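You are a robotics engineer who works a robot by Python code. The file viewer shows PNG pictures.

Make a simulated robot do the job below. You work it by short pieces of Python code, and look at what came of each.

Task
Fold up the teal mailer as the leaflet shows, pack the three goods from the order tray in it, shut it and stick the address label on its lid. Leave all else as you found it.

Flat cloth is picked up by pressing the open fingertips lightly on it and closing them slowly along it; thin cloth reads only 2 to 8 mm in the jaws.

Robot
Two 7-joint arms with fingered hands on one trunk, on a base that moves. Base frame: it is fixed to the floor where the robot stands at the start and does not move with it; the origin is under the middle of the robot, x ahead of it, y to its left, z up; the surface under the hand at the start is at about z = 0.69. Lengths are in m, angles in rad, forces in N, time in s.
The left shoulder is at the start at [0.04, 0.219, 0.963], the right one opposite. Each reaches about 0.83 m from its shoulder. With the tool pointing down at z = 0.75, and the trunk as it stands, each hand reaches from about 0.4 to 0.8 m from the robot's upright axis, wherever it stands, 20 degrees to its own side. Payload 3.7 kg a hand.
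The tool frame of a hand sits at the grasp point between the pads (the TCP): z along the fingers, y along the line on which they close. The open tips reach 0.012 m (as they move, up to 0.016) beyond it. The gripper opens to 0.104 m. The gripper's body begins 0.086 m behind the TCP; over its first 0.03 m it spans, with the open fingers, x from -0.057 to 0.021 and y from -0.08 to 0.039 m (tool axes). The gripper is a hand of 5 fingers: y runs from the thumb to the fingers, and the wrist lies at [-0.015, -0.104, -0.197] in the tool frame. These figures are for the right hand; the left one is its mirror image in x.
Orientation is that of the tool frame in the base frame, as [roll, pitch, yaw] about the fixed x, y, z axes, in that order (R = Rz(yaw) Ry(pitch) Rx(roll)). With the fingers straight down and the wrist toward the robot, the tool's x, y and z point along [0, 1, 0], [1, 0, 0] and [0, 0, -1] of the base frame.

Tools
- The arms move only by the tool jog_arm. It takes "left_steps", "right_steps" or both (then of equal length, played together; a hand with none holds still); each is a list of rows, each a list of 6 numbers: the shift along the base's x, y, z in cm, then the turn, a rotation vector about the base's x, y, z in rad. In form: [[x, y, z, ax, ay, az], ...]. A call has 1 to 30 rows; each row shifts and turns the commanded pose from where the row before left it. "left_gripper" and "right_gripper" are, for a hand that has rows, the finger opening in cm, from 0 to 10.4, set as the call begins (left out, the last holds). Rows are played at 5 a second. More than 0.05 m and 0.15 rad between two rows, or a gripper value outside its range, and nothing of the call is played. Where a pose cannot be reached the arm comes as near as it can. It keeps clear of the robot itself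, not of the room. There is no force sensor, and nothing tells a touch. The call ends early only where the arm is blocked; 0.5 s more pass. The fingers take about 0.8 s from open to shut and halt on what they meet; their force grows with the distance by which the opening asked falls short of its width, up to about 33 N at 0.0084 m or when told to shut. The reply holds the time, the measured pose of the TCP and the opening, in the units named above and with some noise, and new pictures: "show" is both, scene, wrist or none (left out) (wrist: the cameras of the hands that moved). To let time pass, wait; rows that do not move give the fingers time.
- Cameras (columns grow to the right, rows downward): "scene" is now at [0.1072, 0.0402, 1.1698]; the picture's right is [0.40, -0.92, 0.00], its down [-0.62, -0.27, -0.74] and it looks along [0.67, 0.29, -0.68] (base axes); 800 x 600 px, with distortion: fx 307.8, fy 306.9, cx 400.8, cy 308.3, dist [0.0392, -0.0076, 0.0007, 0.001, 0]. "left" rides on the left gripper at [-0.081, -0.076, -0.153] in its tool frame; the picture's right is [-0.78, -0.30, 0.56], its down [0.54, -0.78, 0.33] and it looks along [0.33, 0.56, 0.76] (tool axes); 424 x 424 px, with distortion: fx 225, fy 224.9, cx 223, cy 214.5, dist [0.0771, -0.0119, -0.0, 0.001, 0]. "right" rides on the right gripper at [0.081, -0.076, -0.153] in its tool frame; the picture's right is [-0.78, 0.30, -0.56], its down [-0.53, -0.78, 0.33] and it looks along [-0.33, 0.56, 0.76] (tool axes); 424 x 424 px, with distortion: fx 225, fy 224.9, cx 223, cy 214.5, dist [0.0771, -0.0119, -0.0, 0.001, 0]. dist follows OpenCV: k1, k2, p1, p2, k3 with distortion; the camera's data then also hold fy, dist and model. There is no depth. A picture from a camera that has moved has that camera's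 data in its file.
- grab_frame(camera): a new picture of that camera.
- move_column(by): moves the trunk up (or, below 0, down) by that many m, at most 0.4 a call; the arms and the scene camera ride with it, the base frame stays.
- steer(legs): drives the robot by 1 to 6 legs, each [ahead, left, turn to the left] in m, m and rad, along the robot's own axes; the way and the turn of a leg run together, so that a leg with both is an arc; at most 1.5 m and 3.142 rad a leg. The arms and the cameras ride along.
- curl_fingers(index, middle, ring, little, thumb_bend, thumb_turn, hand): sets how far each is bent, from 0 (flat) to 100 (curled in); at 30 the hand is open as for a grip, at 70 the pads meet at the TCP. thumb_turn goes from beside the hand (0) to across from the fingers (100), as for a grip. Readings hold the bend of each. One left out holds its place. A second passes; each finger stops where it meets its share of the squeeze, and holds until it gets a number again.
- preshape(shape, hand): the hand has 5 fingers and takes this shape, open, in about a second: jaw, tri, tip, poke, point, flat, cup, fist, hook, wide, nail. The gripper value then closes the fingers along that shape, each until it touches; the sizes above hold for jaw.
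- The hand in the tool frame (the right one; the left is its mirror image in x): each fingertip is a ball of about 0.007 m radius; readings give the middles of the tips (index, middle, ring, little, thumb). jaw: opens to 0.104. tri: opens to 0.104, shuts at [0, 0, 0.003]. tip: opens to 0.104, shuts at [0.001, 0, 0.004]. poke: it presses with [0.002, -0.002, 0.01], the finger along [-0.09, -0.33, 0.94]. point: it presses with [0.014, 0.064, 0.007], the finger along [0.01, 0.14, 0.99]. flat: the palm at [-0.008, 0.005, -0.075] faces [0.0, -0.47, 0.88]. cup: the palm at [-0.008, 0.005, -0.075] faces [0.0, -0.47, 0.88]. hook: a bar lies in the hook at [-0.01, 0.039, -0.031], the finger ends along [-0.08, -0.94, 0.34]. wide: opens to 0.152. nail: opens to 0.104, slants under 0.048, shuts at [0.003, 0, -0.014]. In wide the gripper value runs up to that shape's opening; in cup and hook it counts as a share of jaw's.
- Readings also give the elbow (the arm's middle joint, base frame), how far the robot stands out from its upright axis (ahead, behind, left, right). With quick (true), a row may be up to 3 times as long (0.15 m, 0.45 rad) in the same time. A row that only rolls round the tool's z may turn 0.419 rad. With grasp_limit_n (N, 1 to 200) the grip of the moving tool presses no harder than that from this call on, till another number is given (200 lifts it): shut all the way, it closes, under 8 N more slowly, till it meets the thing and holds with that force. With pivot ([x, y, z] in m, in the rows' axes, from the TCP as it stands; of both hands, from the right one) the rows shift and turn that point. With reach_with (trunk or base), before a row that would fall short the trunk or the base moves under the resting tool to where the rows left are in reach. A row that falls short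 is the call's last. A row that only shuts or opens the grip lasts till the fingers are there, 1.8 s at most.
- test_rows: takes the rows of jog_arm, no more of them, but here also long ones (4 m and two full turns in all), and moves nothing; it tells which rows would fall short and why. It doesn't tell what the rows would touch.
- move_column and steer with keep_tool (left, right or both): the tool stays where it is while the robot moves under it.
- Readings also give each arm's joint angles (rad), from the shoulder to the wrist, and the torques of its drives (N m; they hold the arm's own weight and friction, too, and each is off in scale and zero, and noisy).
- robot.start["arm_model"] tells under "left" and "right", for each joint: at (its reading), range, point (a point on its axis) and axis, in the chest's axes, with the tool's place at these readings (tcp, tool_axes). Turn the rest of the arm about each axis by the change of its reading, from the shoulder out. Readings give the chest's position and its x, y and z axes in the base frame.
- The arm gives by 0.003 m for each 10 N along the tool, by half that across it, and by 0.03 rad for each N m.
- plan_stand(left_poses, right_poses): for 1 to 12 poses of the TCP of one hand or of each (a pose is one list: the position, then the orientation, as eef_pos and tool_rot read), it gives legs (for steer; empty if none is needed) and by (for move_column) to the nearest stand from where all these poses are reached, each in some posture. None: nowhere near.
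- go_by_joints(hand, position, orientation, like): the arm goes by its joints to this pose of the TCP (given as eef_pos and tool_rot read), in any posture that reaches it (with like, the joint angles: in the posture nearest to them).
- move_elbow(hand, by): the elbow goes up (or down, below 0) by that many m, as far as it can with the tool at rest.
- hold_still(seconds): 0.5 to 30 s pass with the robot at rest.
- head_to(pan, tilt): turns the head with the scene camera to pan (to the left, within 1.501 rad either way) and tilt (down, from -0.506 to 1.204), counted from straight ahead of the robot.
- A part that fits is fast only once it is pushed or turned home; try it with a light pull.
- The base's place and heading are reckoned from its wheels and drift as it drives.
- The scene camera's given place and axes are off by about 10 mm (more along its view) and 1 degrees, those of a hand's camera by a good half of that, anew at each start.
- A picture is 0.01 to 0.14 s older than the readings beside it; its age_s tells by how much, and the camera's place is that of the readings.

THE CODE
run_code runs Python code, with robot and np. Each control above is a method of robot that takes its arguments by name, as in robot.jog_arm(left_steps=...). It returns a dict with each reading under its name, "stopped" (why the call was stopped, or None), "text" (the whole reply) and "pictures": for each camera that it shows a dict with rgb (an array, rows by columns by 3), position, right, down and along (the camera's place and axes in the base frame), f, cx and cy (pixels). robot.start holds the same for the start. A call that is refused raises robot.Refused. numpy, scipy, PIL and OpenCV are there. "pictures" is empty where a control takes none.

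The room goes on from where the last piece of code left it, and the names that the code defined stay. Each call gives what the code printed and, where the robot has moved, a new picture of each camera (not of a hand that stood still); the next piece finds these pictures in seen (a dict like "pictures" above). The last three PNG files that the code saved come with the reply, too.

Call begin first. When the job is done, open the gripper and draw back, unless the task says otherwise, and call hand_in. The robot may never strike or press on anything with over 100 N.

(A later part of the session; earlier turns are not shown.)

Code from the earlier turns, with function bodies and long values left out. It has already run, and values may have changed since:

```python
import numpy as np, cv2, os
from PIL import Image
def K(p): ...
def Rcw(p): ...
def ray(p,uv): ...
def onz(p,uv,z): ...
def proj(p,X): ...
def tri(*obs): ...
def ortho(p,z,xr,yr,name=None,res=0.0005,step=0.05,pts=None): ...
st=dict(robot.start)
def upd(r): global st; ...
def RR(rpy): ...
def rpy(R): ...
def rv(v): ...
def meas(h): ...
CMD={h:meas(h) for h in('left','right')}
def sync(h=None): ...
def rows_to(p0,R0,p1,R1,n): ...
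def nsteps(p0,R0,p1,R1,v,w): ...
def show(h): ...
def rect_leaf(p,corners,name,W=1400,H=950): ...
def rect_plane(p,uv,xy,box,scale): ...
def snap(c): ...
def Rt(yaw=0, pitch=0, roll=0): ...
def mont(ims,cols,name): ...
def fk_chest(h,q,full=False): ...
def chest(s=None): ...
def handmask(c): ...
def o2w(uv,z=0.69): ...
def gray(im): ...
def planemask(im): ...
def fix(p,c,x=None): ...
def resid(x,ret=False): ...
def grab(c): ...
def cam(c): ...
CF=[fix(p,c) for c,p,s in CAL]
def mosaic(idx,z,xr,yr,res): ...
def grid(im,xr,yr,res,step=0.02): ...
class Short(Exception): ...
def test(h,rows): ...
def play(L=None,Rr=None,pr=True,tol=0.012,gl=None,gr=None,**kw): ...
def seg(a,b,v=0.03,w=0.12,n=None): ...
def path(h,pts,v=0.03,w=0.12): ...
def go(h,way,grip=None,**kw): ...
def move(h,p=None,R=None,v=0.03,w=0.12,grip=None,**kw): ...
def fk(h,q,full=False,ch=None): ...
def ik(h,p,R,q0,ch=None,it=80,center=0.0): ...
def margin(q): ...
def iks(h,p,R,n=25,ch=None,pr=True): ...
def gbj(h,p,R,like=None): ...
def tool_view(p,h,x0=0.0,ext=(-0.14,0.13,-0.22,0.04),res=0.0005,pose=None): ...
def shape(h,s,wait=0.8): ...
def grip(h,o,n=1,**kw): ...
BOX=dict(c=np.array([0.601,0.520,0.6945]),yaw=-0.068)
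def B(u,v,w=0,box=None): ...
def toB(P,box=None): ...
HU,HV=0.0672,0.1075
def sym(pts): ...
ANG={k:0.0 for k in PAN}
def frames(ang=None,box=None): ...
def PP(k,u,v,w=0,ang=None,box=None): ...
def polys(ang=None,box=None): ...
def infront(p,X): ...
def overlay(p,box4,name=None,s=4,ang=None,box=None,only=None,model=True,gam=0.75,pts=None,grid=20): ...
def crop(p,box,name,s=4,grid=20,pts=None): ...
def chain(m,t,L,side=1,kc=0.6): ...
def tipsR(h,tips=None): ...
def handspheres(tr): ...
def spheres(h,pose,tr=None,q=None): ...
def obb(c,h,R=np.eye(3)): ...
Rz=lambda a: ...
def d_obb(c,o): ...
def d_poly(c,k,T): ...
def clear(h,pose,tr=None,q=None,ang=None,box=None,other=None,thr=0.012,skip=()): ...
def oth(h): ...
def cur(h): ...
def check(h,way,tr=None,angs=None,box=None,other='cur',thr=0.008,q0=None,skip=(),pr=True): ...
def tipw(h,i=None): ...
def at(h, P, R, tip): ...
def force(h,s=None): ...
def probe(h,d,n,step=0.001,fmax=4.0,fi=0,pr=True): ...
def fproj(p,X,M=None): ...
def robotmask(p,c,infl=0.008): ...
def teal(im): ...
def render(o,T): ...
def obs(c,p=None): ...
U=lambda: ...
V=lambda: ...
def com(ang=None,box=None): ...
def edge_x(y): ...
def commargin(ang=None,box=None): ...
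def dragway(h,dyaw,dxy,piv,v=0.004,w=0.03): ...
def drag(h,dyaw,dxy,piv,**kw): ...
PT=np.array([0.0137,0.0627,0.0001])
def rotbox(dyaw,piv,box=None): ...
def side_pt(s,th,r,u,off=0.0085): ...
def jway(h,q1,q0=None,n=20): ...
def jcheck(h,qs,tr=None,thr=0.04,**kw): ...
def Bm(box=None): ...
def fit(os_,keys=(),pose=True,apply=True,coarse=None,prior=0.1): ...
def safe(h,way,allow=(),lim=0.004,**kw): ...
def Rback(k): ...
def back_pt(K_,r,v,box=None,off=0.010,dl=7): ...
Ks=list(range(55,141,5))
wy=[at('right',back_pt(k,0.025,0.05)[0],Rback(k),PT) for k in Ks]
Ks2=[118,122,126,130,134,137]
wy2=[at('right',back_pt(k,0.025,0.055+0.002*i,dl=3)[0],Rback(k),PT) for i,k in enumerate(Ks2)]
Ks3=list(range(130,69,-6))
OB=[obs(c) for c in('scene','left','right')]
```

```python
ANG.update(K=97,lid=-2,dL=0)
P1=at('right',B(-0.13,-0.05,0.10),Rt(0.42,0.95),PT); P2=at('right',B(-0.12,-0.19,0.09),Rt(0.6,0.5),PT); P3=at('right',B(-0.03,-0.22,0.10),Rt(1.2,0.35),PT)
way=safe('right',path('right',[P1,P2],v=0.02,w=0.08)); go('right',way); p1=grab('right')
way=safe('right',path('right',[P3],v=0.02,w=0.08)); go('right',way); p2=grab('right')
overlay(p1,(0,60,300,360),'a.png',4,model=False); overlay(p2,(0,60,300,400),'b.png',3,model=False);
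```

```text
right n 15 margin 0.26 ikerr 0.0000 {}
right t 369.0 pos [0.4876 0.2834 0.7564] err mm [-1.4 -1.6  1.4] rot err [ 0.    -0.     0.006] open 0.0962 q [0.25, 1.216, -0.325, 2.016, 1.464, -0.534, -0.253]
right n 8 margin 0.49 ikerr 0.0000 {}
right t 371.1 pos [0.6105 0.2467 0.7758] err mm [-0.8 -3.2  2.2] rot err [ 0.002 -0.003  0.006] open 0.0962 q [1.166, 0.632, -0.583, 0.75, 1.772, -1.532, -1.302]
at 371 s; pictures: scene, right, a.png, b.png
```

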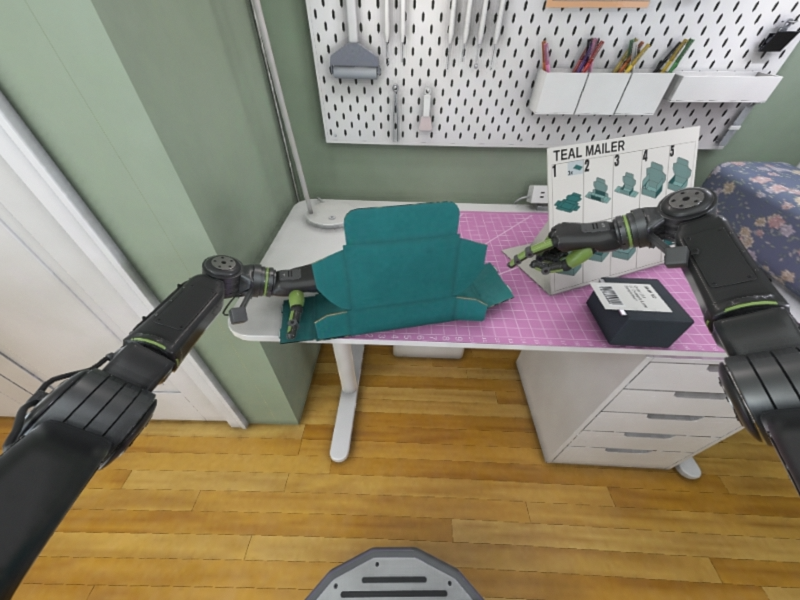

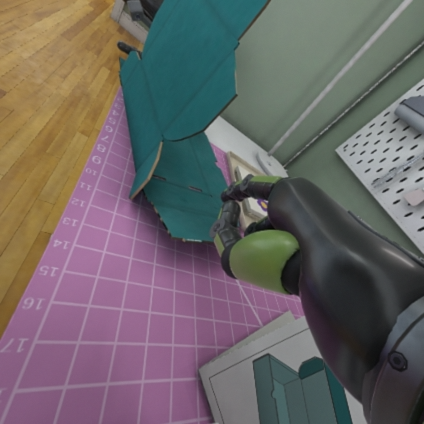

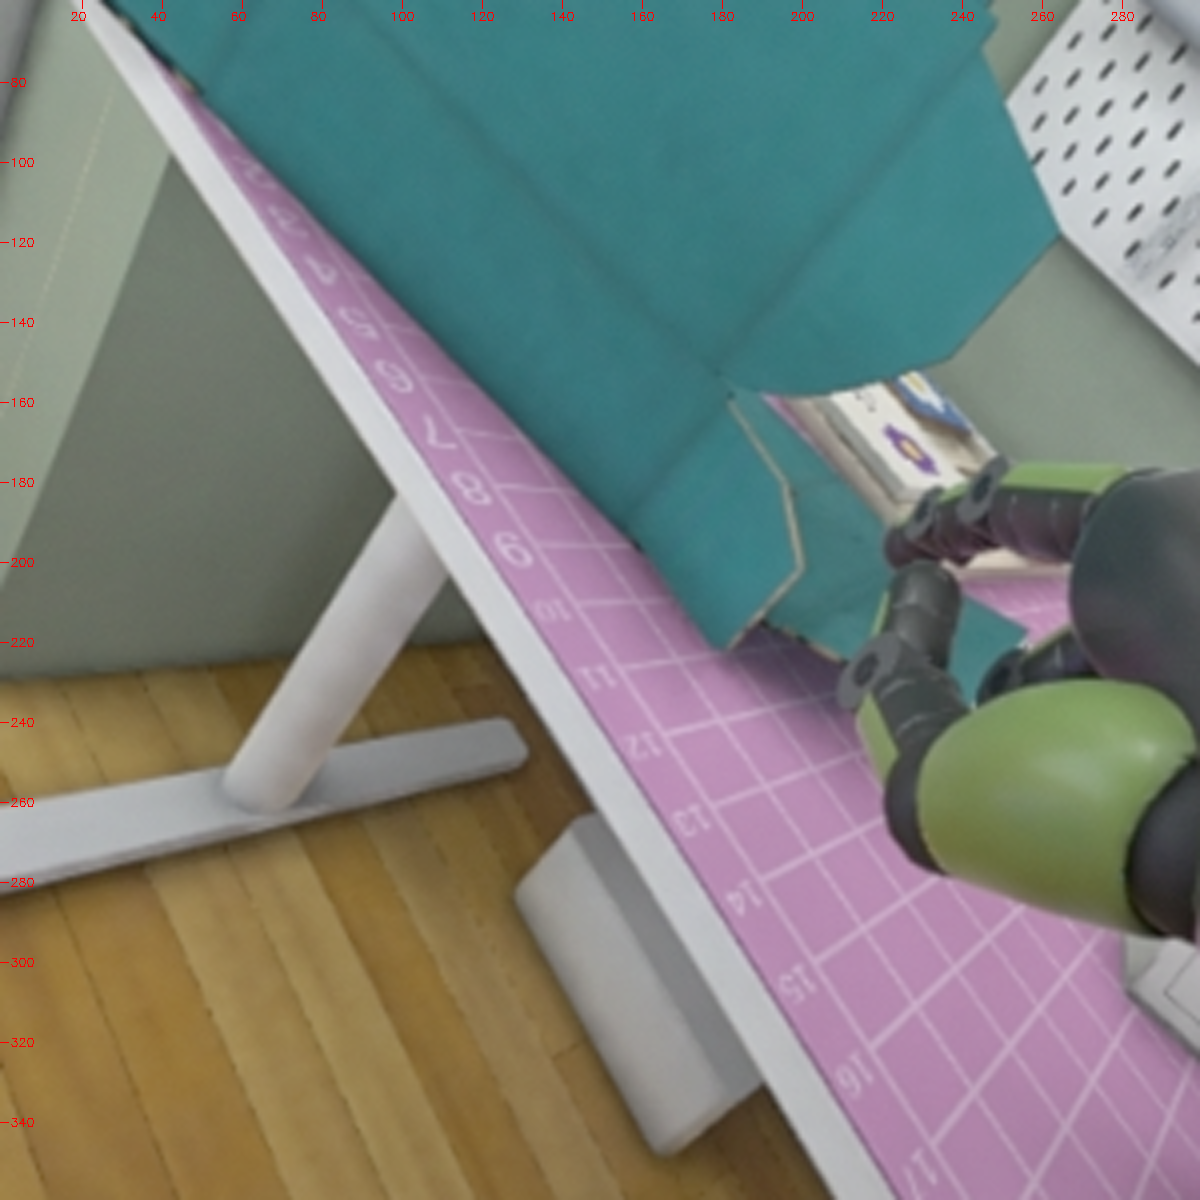

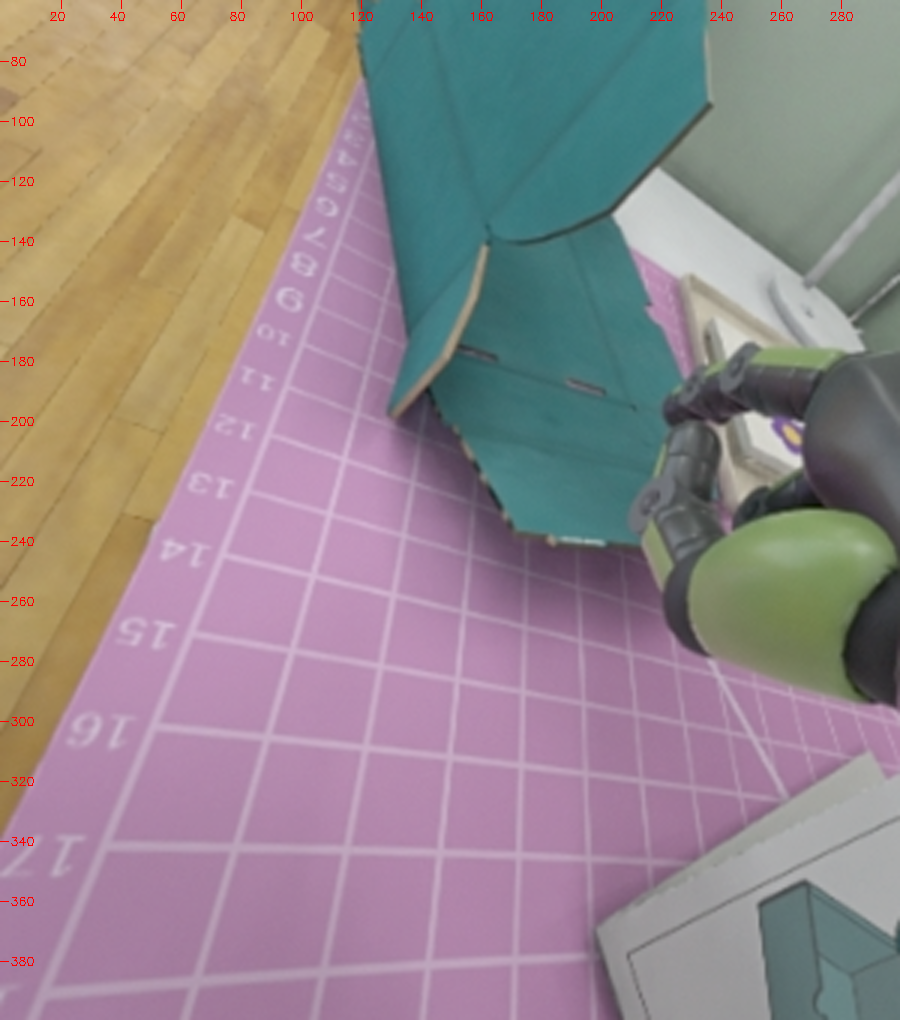

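```python
ANG.update(SR=14,IR=8,eKR=-19)
Rq=Rt(1.25,0.2)
A1=at('right',B(0.0,-0.162,0.06),Rq,PT); A2=at('right',B(0.0,-0.162,0.0075),Rq,PT)
go('right',safe('right',path('right',[A1],v=0.015))); check('right',[A2],angs={'SR':0,'IR':8},thr=0.02)
move('right',A2[0]+[0,0,0.004],v=0.005); print(force('right'))
probe('right',[0,0,-1],7,fmax=3)
OB=[obs(c) for c in('scene','left','right')]
overlay(OB[2]['p'],(0,60,300,400),'a.png',3,model=False); overlay(OB[0]['p'],(400,220,560,360),'b.png',6,model=False);
```

```text
right n 5 margin 0.51 ikerr 0.0000 {}
right t 373.4 pos [0.6342 0.3054 0.7425] err mm [-1.3 -3.2 -0.1] rot err [0.001 0.004 0.009] open 0.0962 q [1.223, 0.475, -0.689, 0.681, 1.628, -1.485, -1.276]
right n 1 margin 0.57 ikerr 0.0000 {'idxT~SR': (-1, 0), 'idxT~desk': (3, 0), 'idxT~TR': (4, 0), 'thb~IR': (9, 0), 'idxT~IR': (10, 0), 'thbT~IR': (10, 0), 'idx~SR': (13, 0), 'idx~TR': (14, 0), 'mid~IR': (15, 0), 'idx~IR': (17, 0), 'ring~IR': (17, 0), 'idx~desk': (18, 0), 'thb~desk': (18, 0), 'midT~IR': (19, 0), 'thbT~desk': (19, 0)}
right t 375.9 pos [0.6343 0.3067 0.6955] err mm [-1.2 -1.9  1.4] rot err [0.007 0.002 0.005] open 0.0962 q [1.176, 0.435, -0.677, 0.583, 1.616, -1.436, -1.384]
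[ 0.793  -5.3524 22.6036]
0 cmd [ -14.7 -223.2   -1.9] err [-0.7 -3.  -0.6] tip [  -2.3 -164.5   10.9] [0.0147, 0.0628, -0.0006] dF [0. 0. 0.]
1 cmd [ -14.7 -223.2   -2.9] err [-1.9 -1.7  0.4] tip [  -2.7 -162.7    9.9] [0.0142, 0.0632, 0.0006] dF [0. 0. 0.]
2 cmd [ -14.7 -223.2   -3.9] err [-0.6 -2.8  0.3] tip [  -1.4 -164.     8.8] [0.0142, 0.0632, 0.0006] dF [ 0.   0.2 -0.3]
3 cmd [ -14.7 -223.2   -4.9] err [-1.3 -3.1  1.3] tip [  -2.3 -164.1    8.7] [0.0142, 0.0632, 0.0006] dF [-1.5 -1.4  1.5]
4 cmd [ -14.7 -223.2   -5.9] err [-1.6 -3.2  2.2] tip [  -3.3 -165.4    9. ] [0.0143, 0.0619, -0.0001] dF [ 0.   1.  -1.3]
5 cmd [ -14.7 -223.2   -6.9] err [-1.8 -2.6  1.6] tip [  -2.  -165.     7.5] [0.0129, 0.0623, 0.0] dF [ 0.9  0.5 -1.5]
6 cmd [ -14.7 -223.2   -7.9] err [ 0.9 -3.   2.2] tip [   0.6 -163.8    7.8] [0.0138, 0.0642, -0.0003] dF [ 0.5 -0.1 -0.3]
at 381 s; pictures: scene, right, a.png, b.png
```

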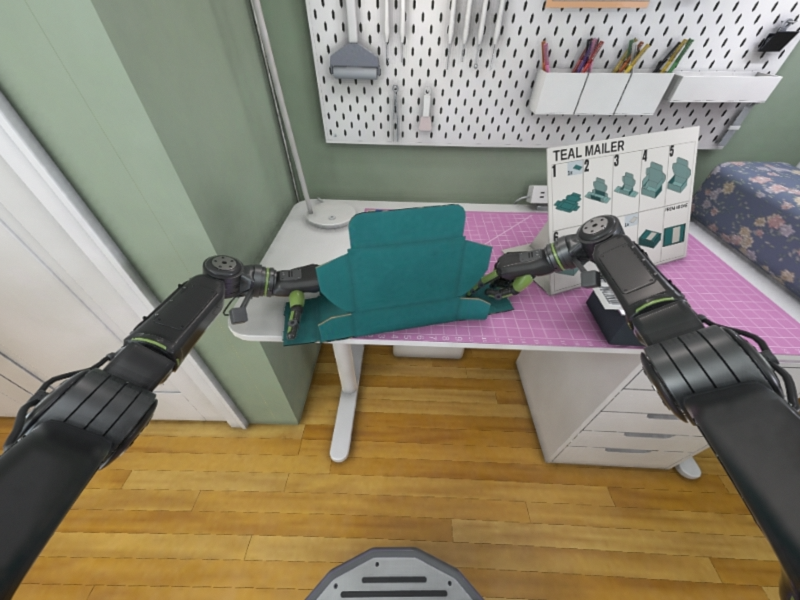

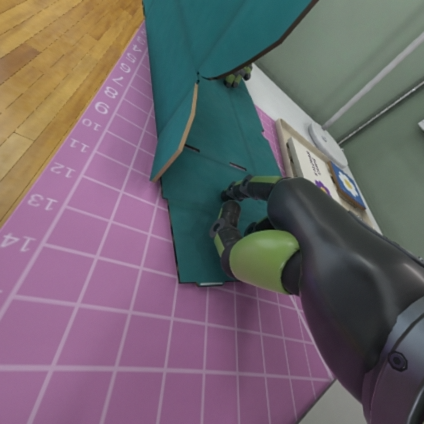

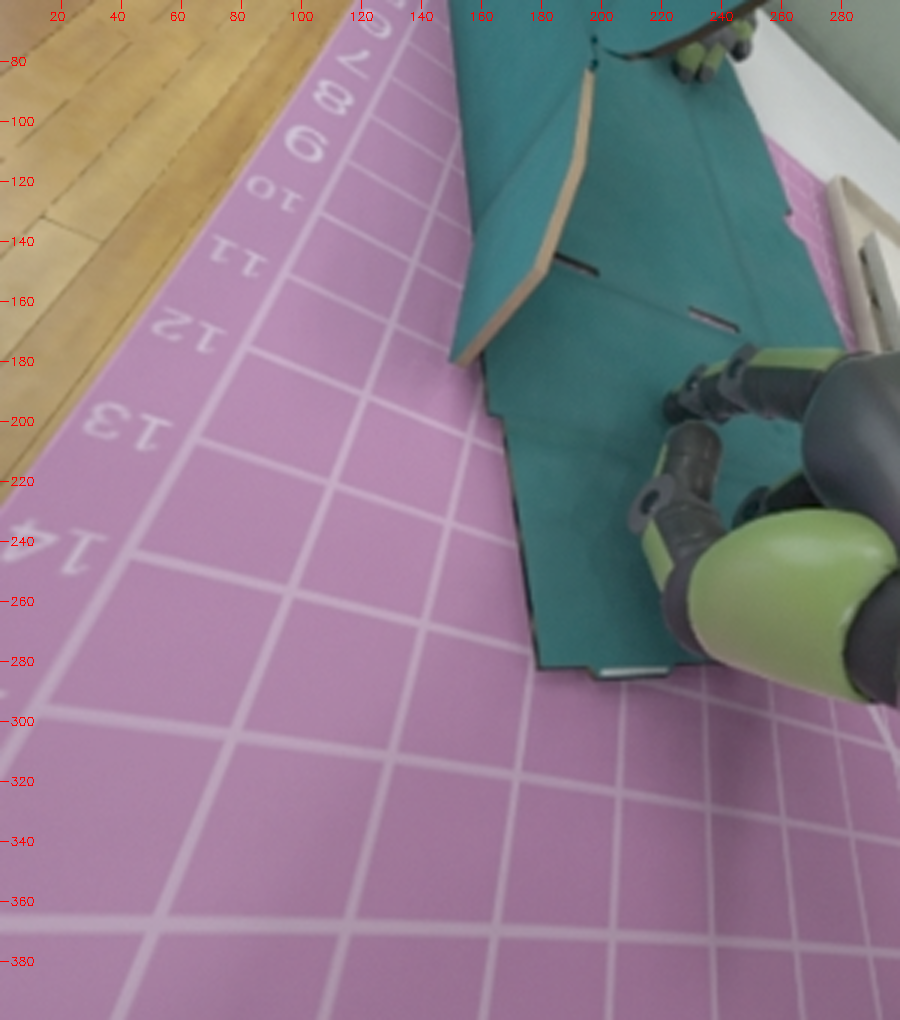

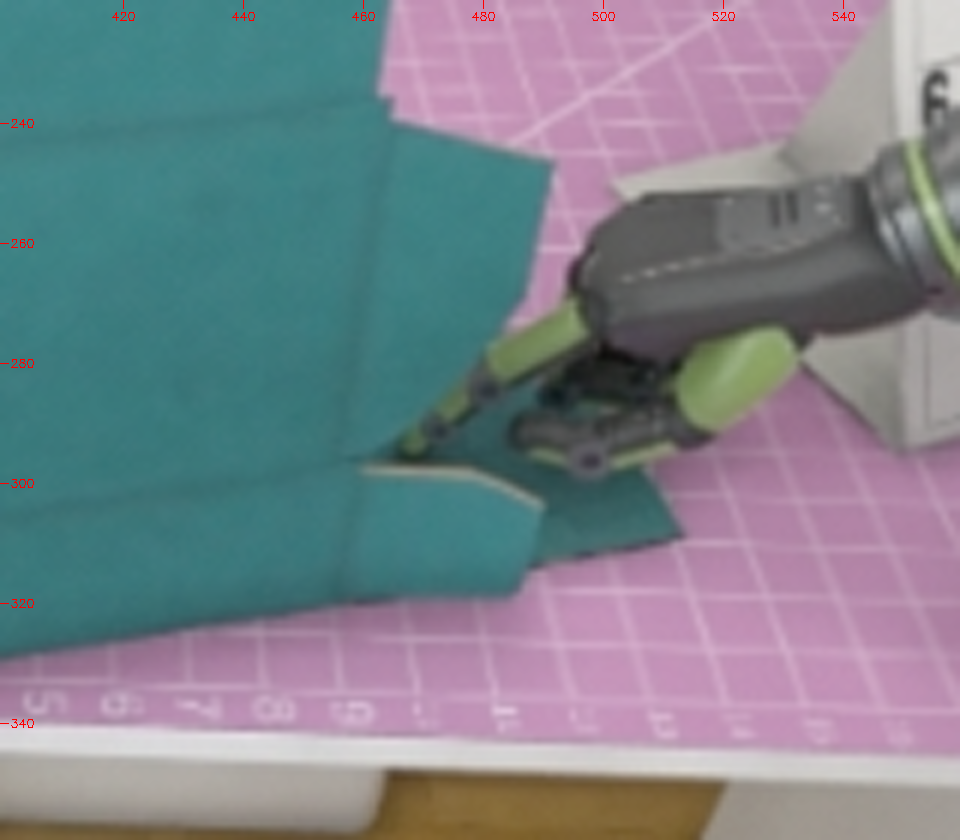

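```python
ANG.update(SR=0,IR=3,eKR=-13); fit(OB,['K','lid','eKR'],coarse=True)
move('right',CMD['right'][0]+[0,0,0.05],v=0.008); move('right',CMD['right'][0]+[-0.01,-0.04,0.03])
upd(robot.curl_fingers(ring=30,hand='right')); upd(robot.hold_still(seconds=0.8)); print(st['right_fingertips'])
ANG.update(SR=14,IR=8,eKR=-19)
OB=[obs(c) for c in('scene','left','right')]; fit(OB,['K','lid','eKR','SR','tr'],coarse=True); print(force('left'),toB(tipw('left'))[:3])
def ear_pt(wall,s,phi,r,w,off=0.0095,box=None):
    # centre of a fingertip on the ear's outer face; wall=-1 back, +1 front ; s = side sign
    t=np.radians(phi); du=r*np.sin(t)-off*np.cos(t); dv=r*np.cos(t)+off*np.sin(t)
    return B(wall*(HU-0.002-du),s*(0.1045+dv),w,box)
overlay(OB[2]['p'],(0,0,330,400),'a.png',3);
```

```text
fit 16044->4499 c [0.6172 0.5256 0.695 ] yaw 0.157 {'K': 99.3, 'lid': -8.4, 'eKR': -11.8}
right t 382.8 pos [0.6348 0.3064 0.7374] err mm [-0.7 -2.2  0.3] rot err [0.002 0.004 0.007] open 0.0 q [1.241, 0.476, -0.747, 0.649, 1.676, -1.464, -1.299]
right t 383.9 pos [0.6239 0.2641 0.7676] err mm [-1.6 -4.5  0.5] rot err [0.004 0.003 0.007] open 0.0 q [1.288, 0.538, -0.721, 0.63, 1.682, -1.555, -1.319]
[[0.0139, 0.0638, -0.0001], [-0.0097, -0.0071, -0.057], [-0.027, 0.0314, -0.0088], [-0.0363, -0.01, -0.0675], [0.0181, 0.0313, -0.0269]]
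fit 9796->6135 c [0.6158 0.5252 0.695 ] yaw 0.162 {'K': 98.3, 'lid': -8.0, 'eKR': -26.2, 'SR': 2.6, 'tr': -0.6}
[ 1.1112  5.7618 14.8652] [[0.0422 0.0829 0.0056]
 [0.062  0.0832 0.005 ]
 [0.0786 0.0842 0.0104]]
at 386 s; pictures: scene, right, a.png
```

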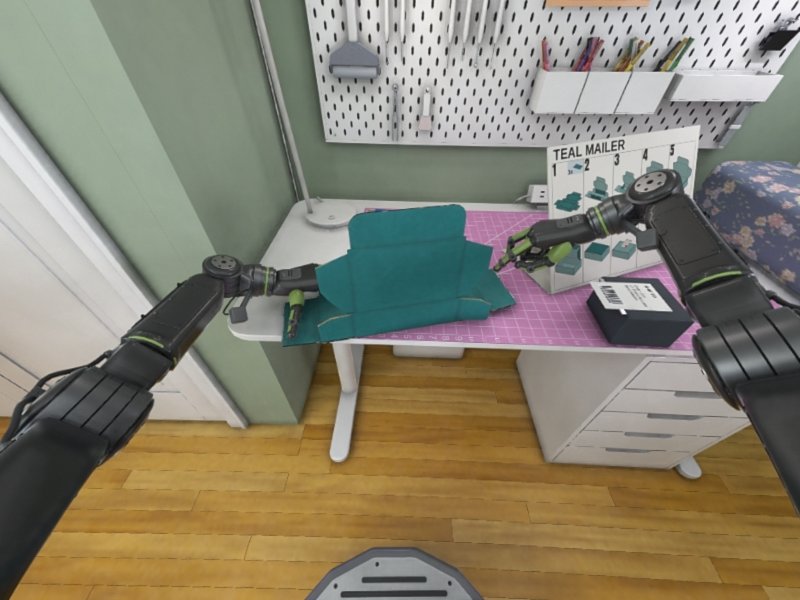

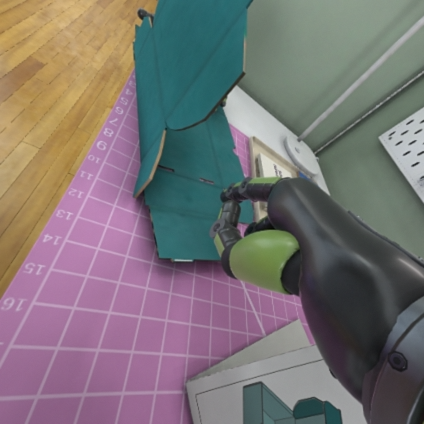

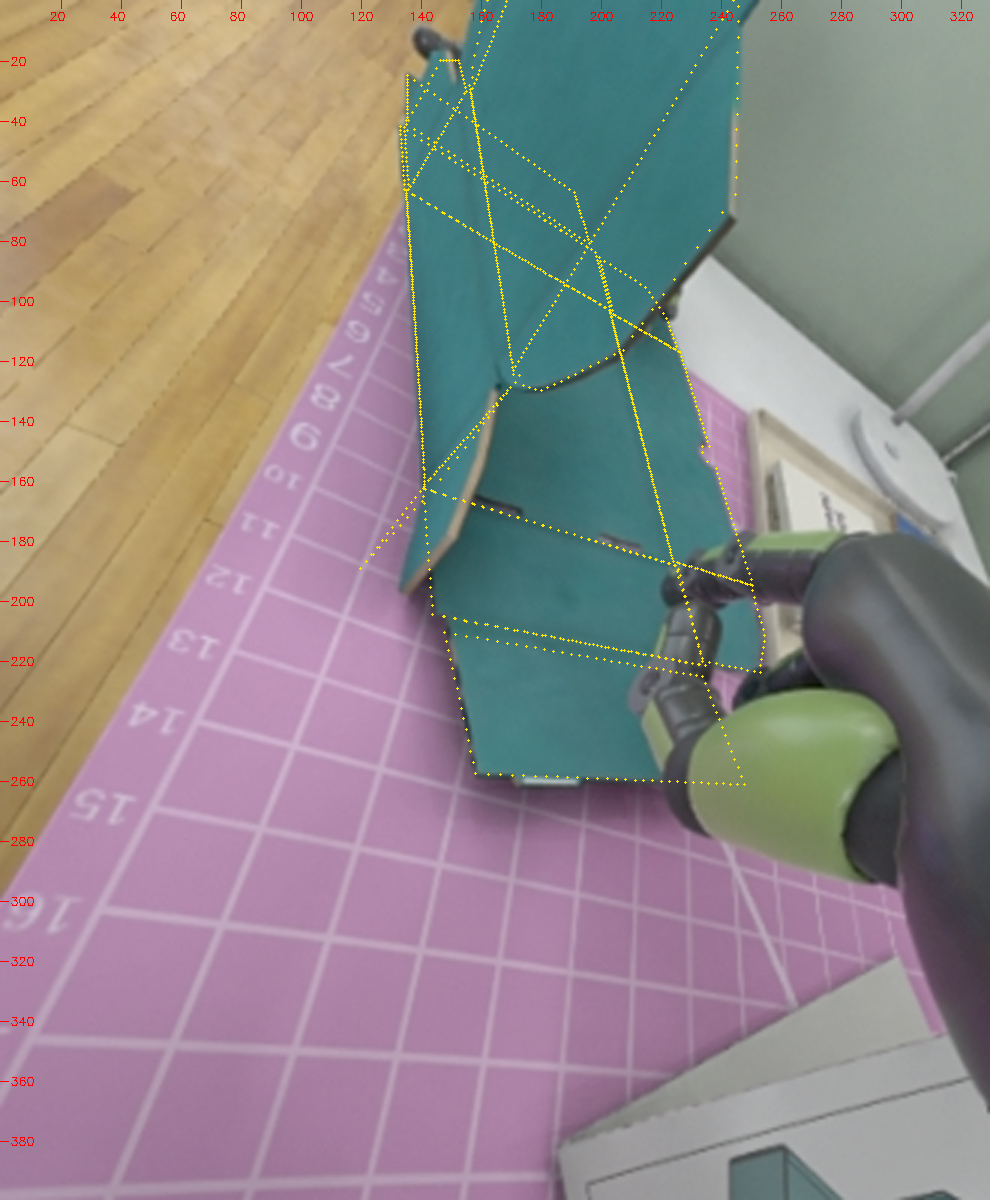

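```python
upd(robot.curl_fingers(ring=30,hand='right')); upd(robot.hold_still(seconds=0.8)); print(st['right_bend'],st['right_fingertips'])
BOX['tr']=0; ANG.update(K=94,lid=-1,eKR=-12,SR=3,IR=8)
phis=[-22,-12,-4,4,12,20,30,40,50,60,70,80,90,98,106,114,120]
IT=tipsR('right')[0]
def earway(h,wall,s,phis,yaws,pitches,ws,rs,tip):
    return [at(h,ear_pt(wall,s,p,r,w),Rt(y,pt),tip) for p,y,pt,w,r in zip(phis,yaws,pitches,ws,rs)]
f=lambda xs,ys:np.interp(phis,xs,ys)
we=earway('right',-1,-1,phis,f([-22,60,120],[1.25,1.35,1.5]),f([-22,40,120],[0.2,0.2,0.42]),f([-22,20,50,120],[0.011,0.011,0.028,0.032]),f([0,120],[0.051,0.048]),IT)
_,q=check('right',we,angs=[{'eKR':max(p,-12),'SR':0} for p in phis],thr=0.015); print(q)
print(toB(we[0][0]+we[0][1]@tipsR('right')[2]))
```

```text
[28.0, 100.0, 30.0, 100.0, 98.0, 87.0] [[0.0139, 0.0638, -0.0001], [-0.0097, -0.0071, -0.057], [-0.0267, 0.0584, 0.0002], [-0.0363, -0.01, -0.0675], [0.0181, 0.0313, -0.0269]]
right n 17 margin 0.26 ikerr 0.0000 {'idx~eKR': (-1, 1), 'idxT~eKR': (0, 5), 'ringT~IR': (1, 3), 'ringT~TR': (1, 0), 'ringT~SR': (1, 0), 'idxT~SR': (3, 4), 'ringT~desk': (6, 0), 'idxT~desk': (7, 0), 'ring~eKR': (9, 0), 'idxT~TR': (10, 4), 'ringT~eKR': (11, 0), 'ring~IR': (15, 3)}
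[ 1.2434  0.2721 -0.6518  0.2924  1.7617 -1.5854 -1.6893]
[-0.0596 -0.1717  0.0096]
at 388 s; pictures: scene, left
```

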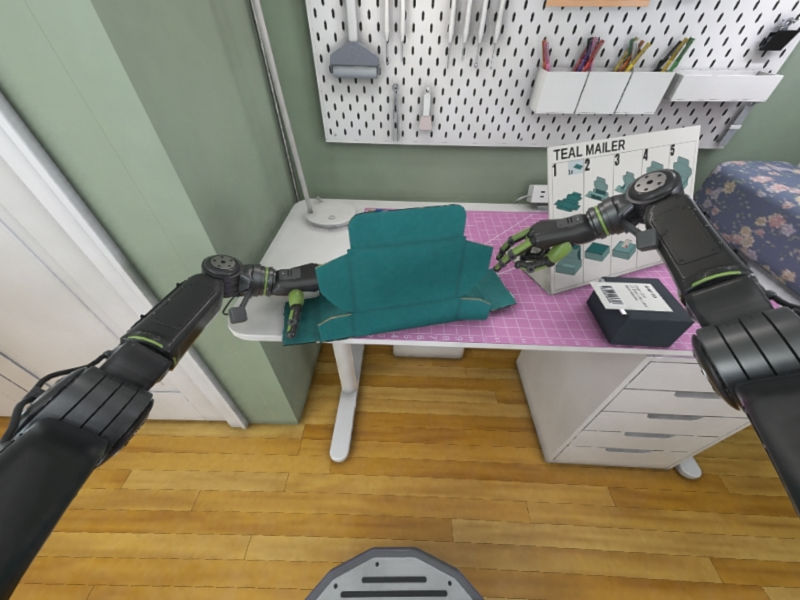

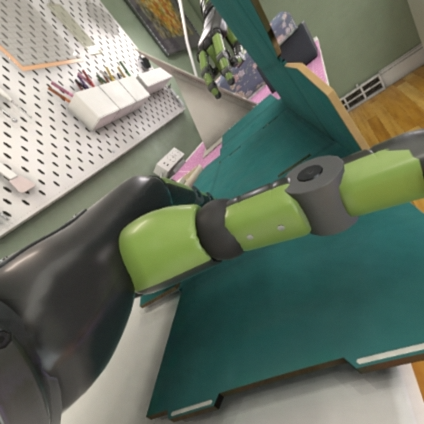

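```python
move('left',CMD['left'][0]+[0,0,0.012],v=0.003); move('left',CMD['left'][0]+[0,0,0.03])
r=upd(robot.steer(legs=[[0.08,-0.01,0.0]],keep_tool='both')); print(st['robot x, y, heading'],st['chest position']); show('left'); show('right'); sync()
upd(robot.head_to(pan=0.0,tilt=0.85))
upd(robot.curl_fingers(index=30,middle=30,ring=30,little=30,thumb_bend=32,thumb_turn=0,hand='left')); upd(robot.hold_still(seconds=1.0)); print(st['left_fingertips'])
sc=grab('scene')
print('tray',onz(sc,proj(sc,[(0.7819,0.6288,0.703),(0.7593,0.3709,0.703)]),0.703))
a=ortho(CF[0],0.693,(0.45,1.1),(-0.1,0.9),res=0.001,step=0); b=ortho(sc,0.693,(0.45,1.1),(-0.1,0.9),res=0.001,step=0)
def regist(a,b,box):
    x0,y0,x1,y1=box; T=gray(a)[y0:y1,x0:x1]; Sx=gray(b)[y0-10:y1+10,x0-10:x1+10]; R_=cv2.matchTemplate(Sx,T,cv2.TM_CCOEFF_NORMED); _,mx,_,l=cv2.minMaxLoc(R_); return 'dx %d dy %d mm (%.2f)'%(-(l[1]-10),-(l[0]-10),mx)
print(regist(a,b,(560,560,720,630)),regist(a,b,(15,500,100,580)))
Image.fromarray(np.vstack([a,b])).save('a.png')
```

```text
left t 389.9 pos [0.6431 0.6665 0.6823] err mm [ 0.4  1.6 -0.2] rot err [ 0.004 -0.003 -0.003] open 0.1584 q [0.998, 0.457, -0.77, 0.789, 2.037, -1.196, -1.459]
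left t 390.6 pos [0.644  0.6664 0.712 ] err mm [ 1.3  1.5 -0.5] rot err [ 0.006 -0.003 -0.003] open 0.1573 q [1.03, 0.478, -0.764, 0.845, 2.019, -1.201, -1.381]
[0.0956, 0.5512, -0.051] [0.0959, 0.5507, 0.9658]
left t 393.4 pos [0.6447 0.6675 0.7133] err mm [2.  2.6 0.8] rot err [ 0.003 -0.006  0.002] open 0.1573 q [0.803, 0.726, -0.733, 1.358, 2.039, -1.054, -1.206]
right t 393.4 pos [0.6258 0.266  0.7674] err mm [ 0.3 -2.6  0.3] rot err [0.002 0.004 0.009] open 0.0277 q [0.997, 0.794, -0.623, 1.278, 1.761, -1.475, -1.018]
[[-0.006, 0.0593, 0.0028], [0.0113, 0.0593, 0.0043], [0.0273, 0.0599, -0.0005], [0.0472, 0.0562, -0.0179], [-0.1091, -0.0263, -0.0794]]
tray [[0.7819 0.6288 0.703 ]
 [0.7593 0.3709 0.703 ]]
dx 1 dy 10 mm (0.72) dx -1 dy -1 mm (0.87)
at 396 s; pictures: scene, left, a.png
```

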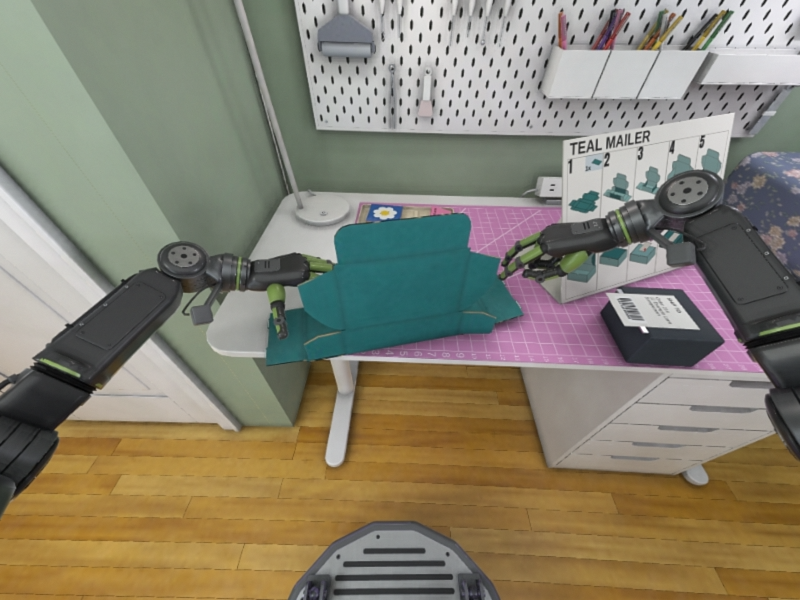

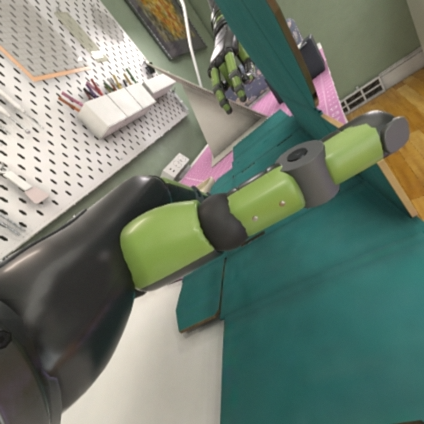

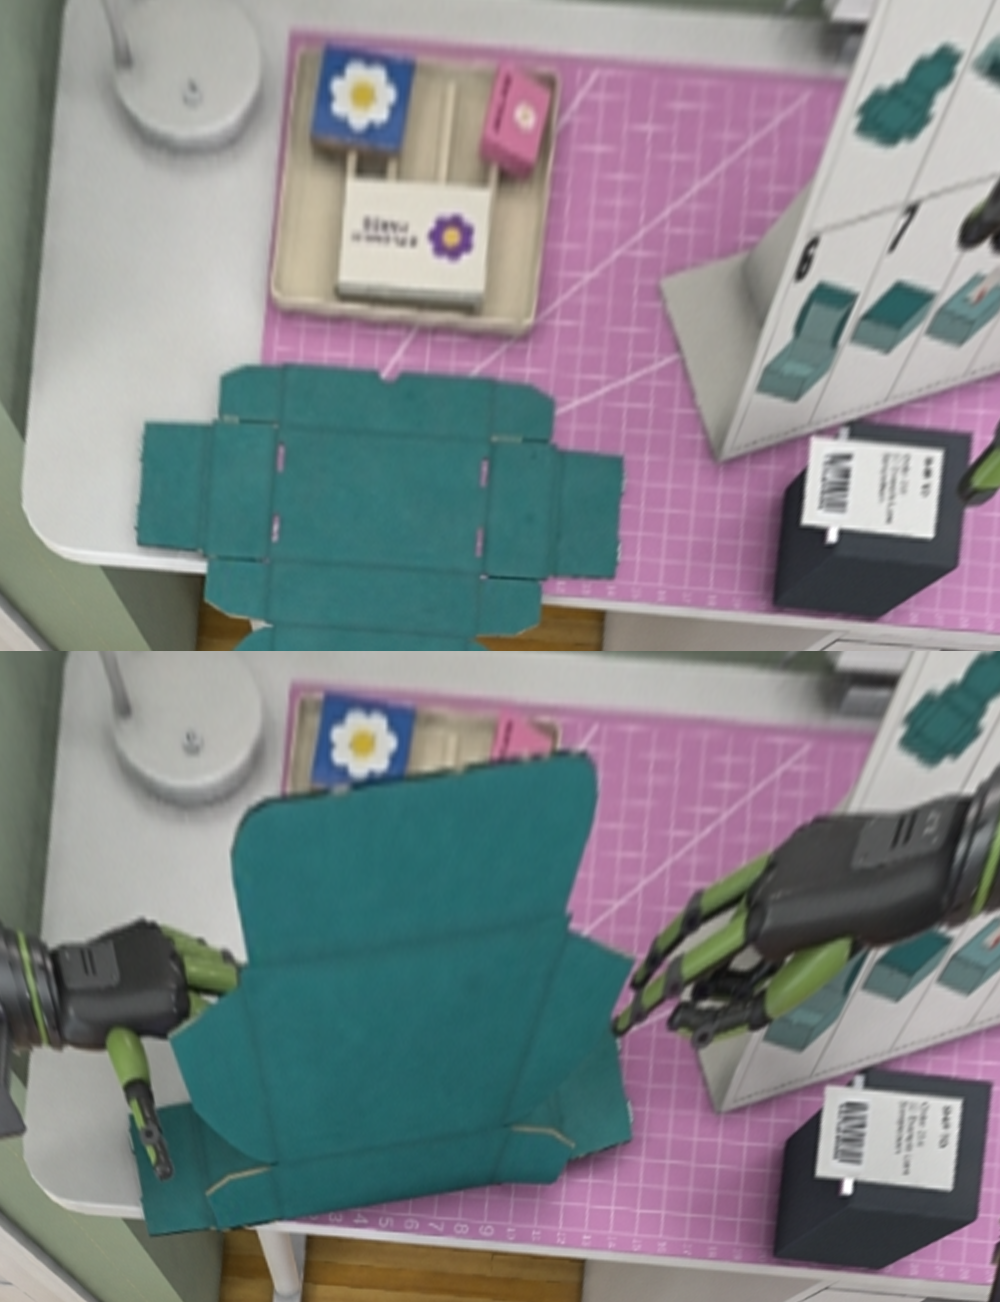

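```python
def padshape(h):
    shape(h,'flat',0.6); upd(robot.curl_fingers(index=30,middle=30,ring=30,little=30,hand=h)); upd(robot.hold_still(seconds=0.6))
def hold(h,u,v,yaw,pitch=0.5,f=9,hover=0.035,via=None):
    R=Rt(yaw,pitch); hl=at(h,B(u,v,0.0075),R,tipsR(h)[0])
    go(h,safe(h,path(h,(via or [])+[(hl[0]+[0,0,hover],R)],v=0.025)),pr=False)
    go(h,safe(h,seg(CMD[h],(hl[0]+[0,0,0.006],R),v=0.012),allow=('T~base','T~desk','T~S','T~F'),pr=False),pr=False)
    df=probe(h,[0,0,-1],20,fmax=f,pr=False); print('hold',np.round(df,1),np.round(toB(tipw(h))[:3]*1000,1).tolist())
padshape('left')
OB=[obs(c) for c in('scene','left','right')]; fit(OB,['SR'],coarse=True)
hold('left',0.018,0.0,BOX['yaw']-1.55,0.5,10)
OB=[obs(c) for c in('scene','left','right')]; fit(OB,['SR'])
overlay(OB[1]['p'],(0,0,424,424),'a.png',2);overlay(OB[2]['p'],(0,0,424,424),'b.png',2);
```

```text
fit 7275->6725 c [0.6173 0.5238 0.695 ] yaw 0.155 {'SR': 4.6}
left n 4 margin 0.88 ikerr 0.0000 {}
hold [  1.1  -1.5 -11.8] [[18.7, 2.4, 6.7], [34.9, -0.3, 4.7], [51.9, 1.9, 10.7]]
fit 7528->6405 c [0.6174 0.5251 0.695 ] yaw 0.151 {'SR': 4.0}
at 410 s; pictures: scene, left, a.png, b.png
```

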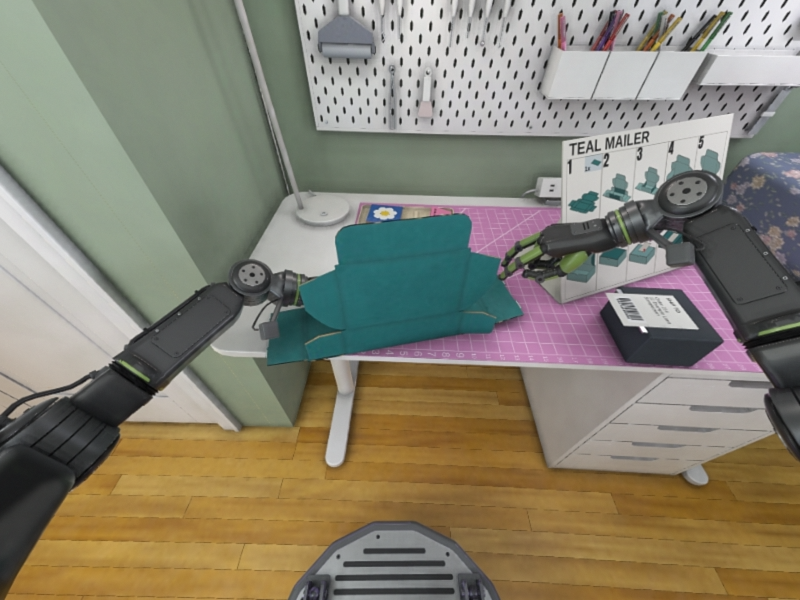

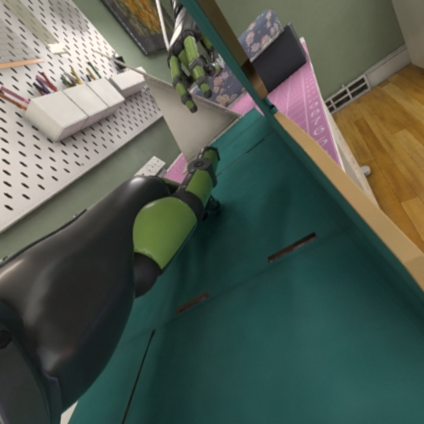

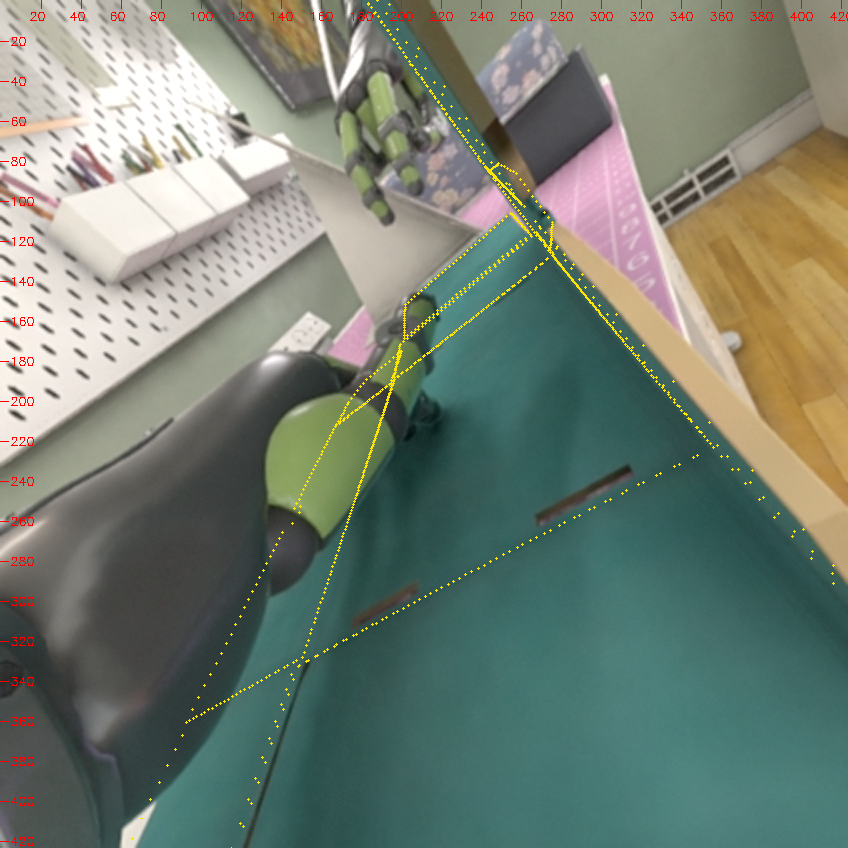

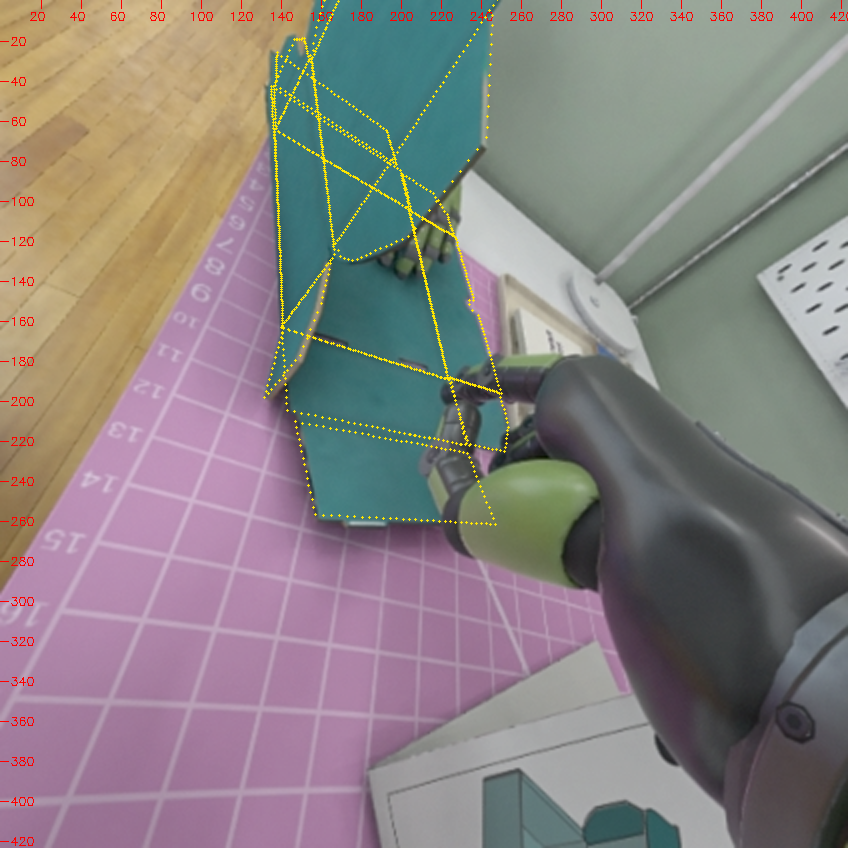

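```python
phis=[-20,-12,-4,4,12,20,30,40,50,60,70,80,90,98,106,112,118]
f=lambda xs,ys:np.interp(phis,xs,ys)
we=earway('right',-1,-1,phis,f([-22,60,120],[1.35,1.45,1.6]),f([-22,40,120],[0.2,0.2,0.4]),f([-22,20,50,120],[0.010,0.010,0.026,0.032]),f([0,120],[0.050,0.048]),IT)
check('right',we,angs=[{'eKR':max(p,-12),'SR':0} for p in phis],thr=0.012)
go('right',safe('right',path('right',[(we[0][0]-V()*0.04+[0,0,0.05],we[0][1]),(we[0][0]+[0,0,0.02],we[0][1])],v=0.015)))
move('right',we[0][0],v=0.004); print(toB(tipw('right'))[[0,2]],force('right'))
go('right',we[1:7]); print(toB(tipw('right'))[[0,2]],force('right'),st['right_fingertips'][0])
ANG.update(eKR=30,SR=0); OB=[obs(c) for c in('scene','left','right')]; fit(OB,[])
overlay(OB[2]['p'],(0,0,424,424),'a.png',2);overlay(OB[1]['p'],(100,0,424,300),'b.png',3);
```

```text
right n 17 margin 0.51 ikerr 0.0000 {'idx~eKR': (-1, 1), 'idxT~eKR': (0, 1), 'ringT~SR': (0, 0), 'ringT~TR': (0, 2), 'wrist~leaf': (0, 16), 'ringT~IR': (1, 3), 'idxT~SR': (2, 4), 'ringT~desk': (5, 0), 'idxT~desk': (6, 0), 'idxT~TR': (11, 4), 'ring~eKR': (11, 0)}
right n 9 margin 0.55 ikerr 0.0000 {'idxT~eKR': (6, 6), 'idx~eKR': (7, 7)}
right t 412.3 pos [0.5467 0.3011 0.7117] err mm [-2.9  0.4 -0.5] rot err [ 0.001 -0.002 -0.   ] open 0.0277 q [0.703, 0.916, -0.574, 1.63, 1.792, -1.335, -1.0]
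right t 413.8 pos [0.5489 0.2993 0.6922] err mm [-0.7 -1.4 -0. ] rot err [ 0.003 -0.003 -0.   ] open 0.0277 q [0.67, 0.904, -0.578, 1.604, 1.784, -1.314, -1.045]
[[-0.0922 -0.1496  0.0102]
 [-0.0548 -0.1683  0.0097]] [ -2.6245 -11.9022  23.5178]
right t 416.2 pos [0.5962 0.3041 0.6967] err mm [ 0.   0.7 -0.9] rot err [ 0.003 -0.    -0.001] open 0.0266 q [0.841, 0.75, -0.632, 1.339, 1.752, -1.438, -1.155]
[[-0.049  -0.1538  0.0129]
 [-0.0101 -0.168   0.0141]] [ 1.6706 -7.822  21.8048] [0.0137, 0.0612, 0.0011]
fit 8193->5270 c [0.6158 0.5222 0.695 ] yaw 0.150 {}
at 416 s; pictures: scene, right, a.png, b.png
```

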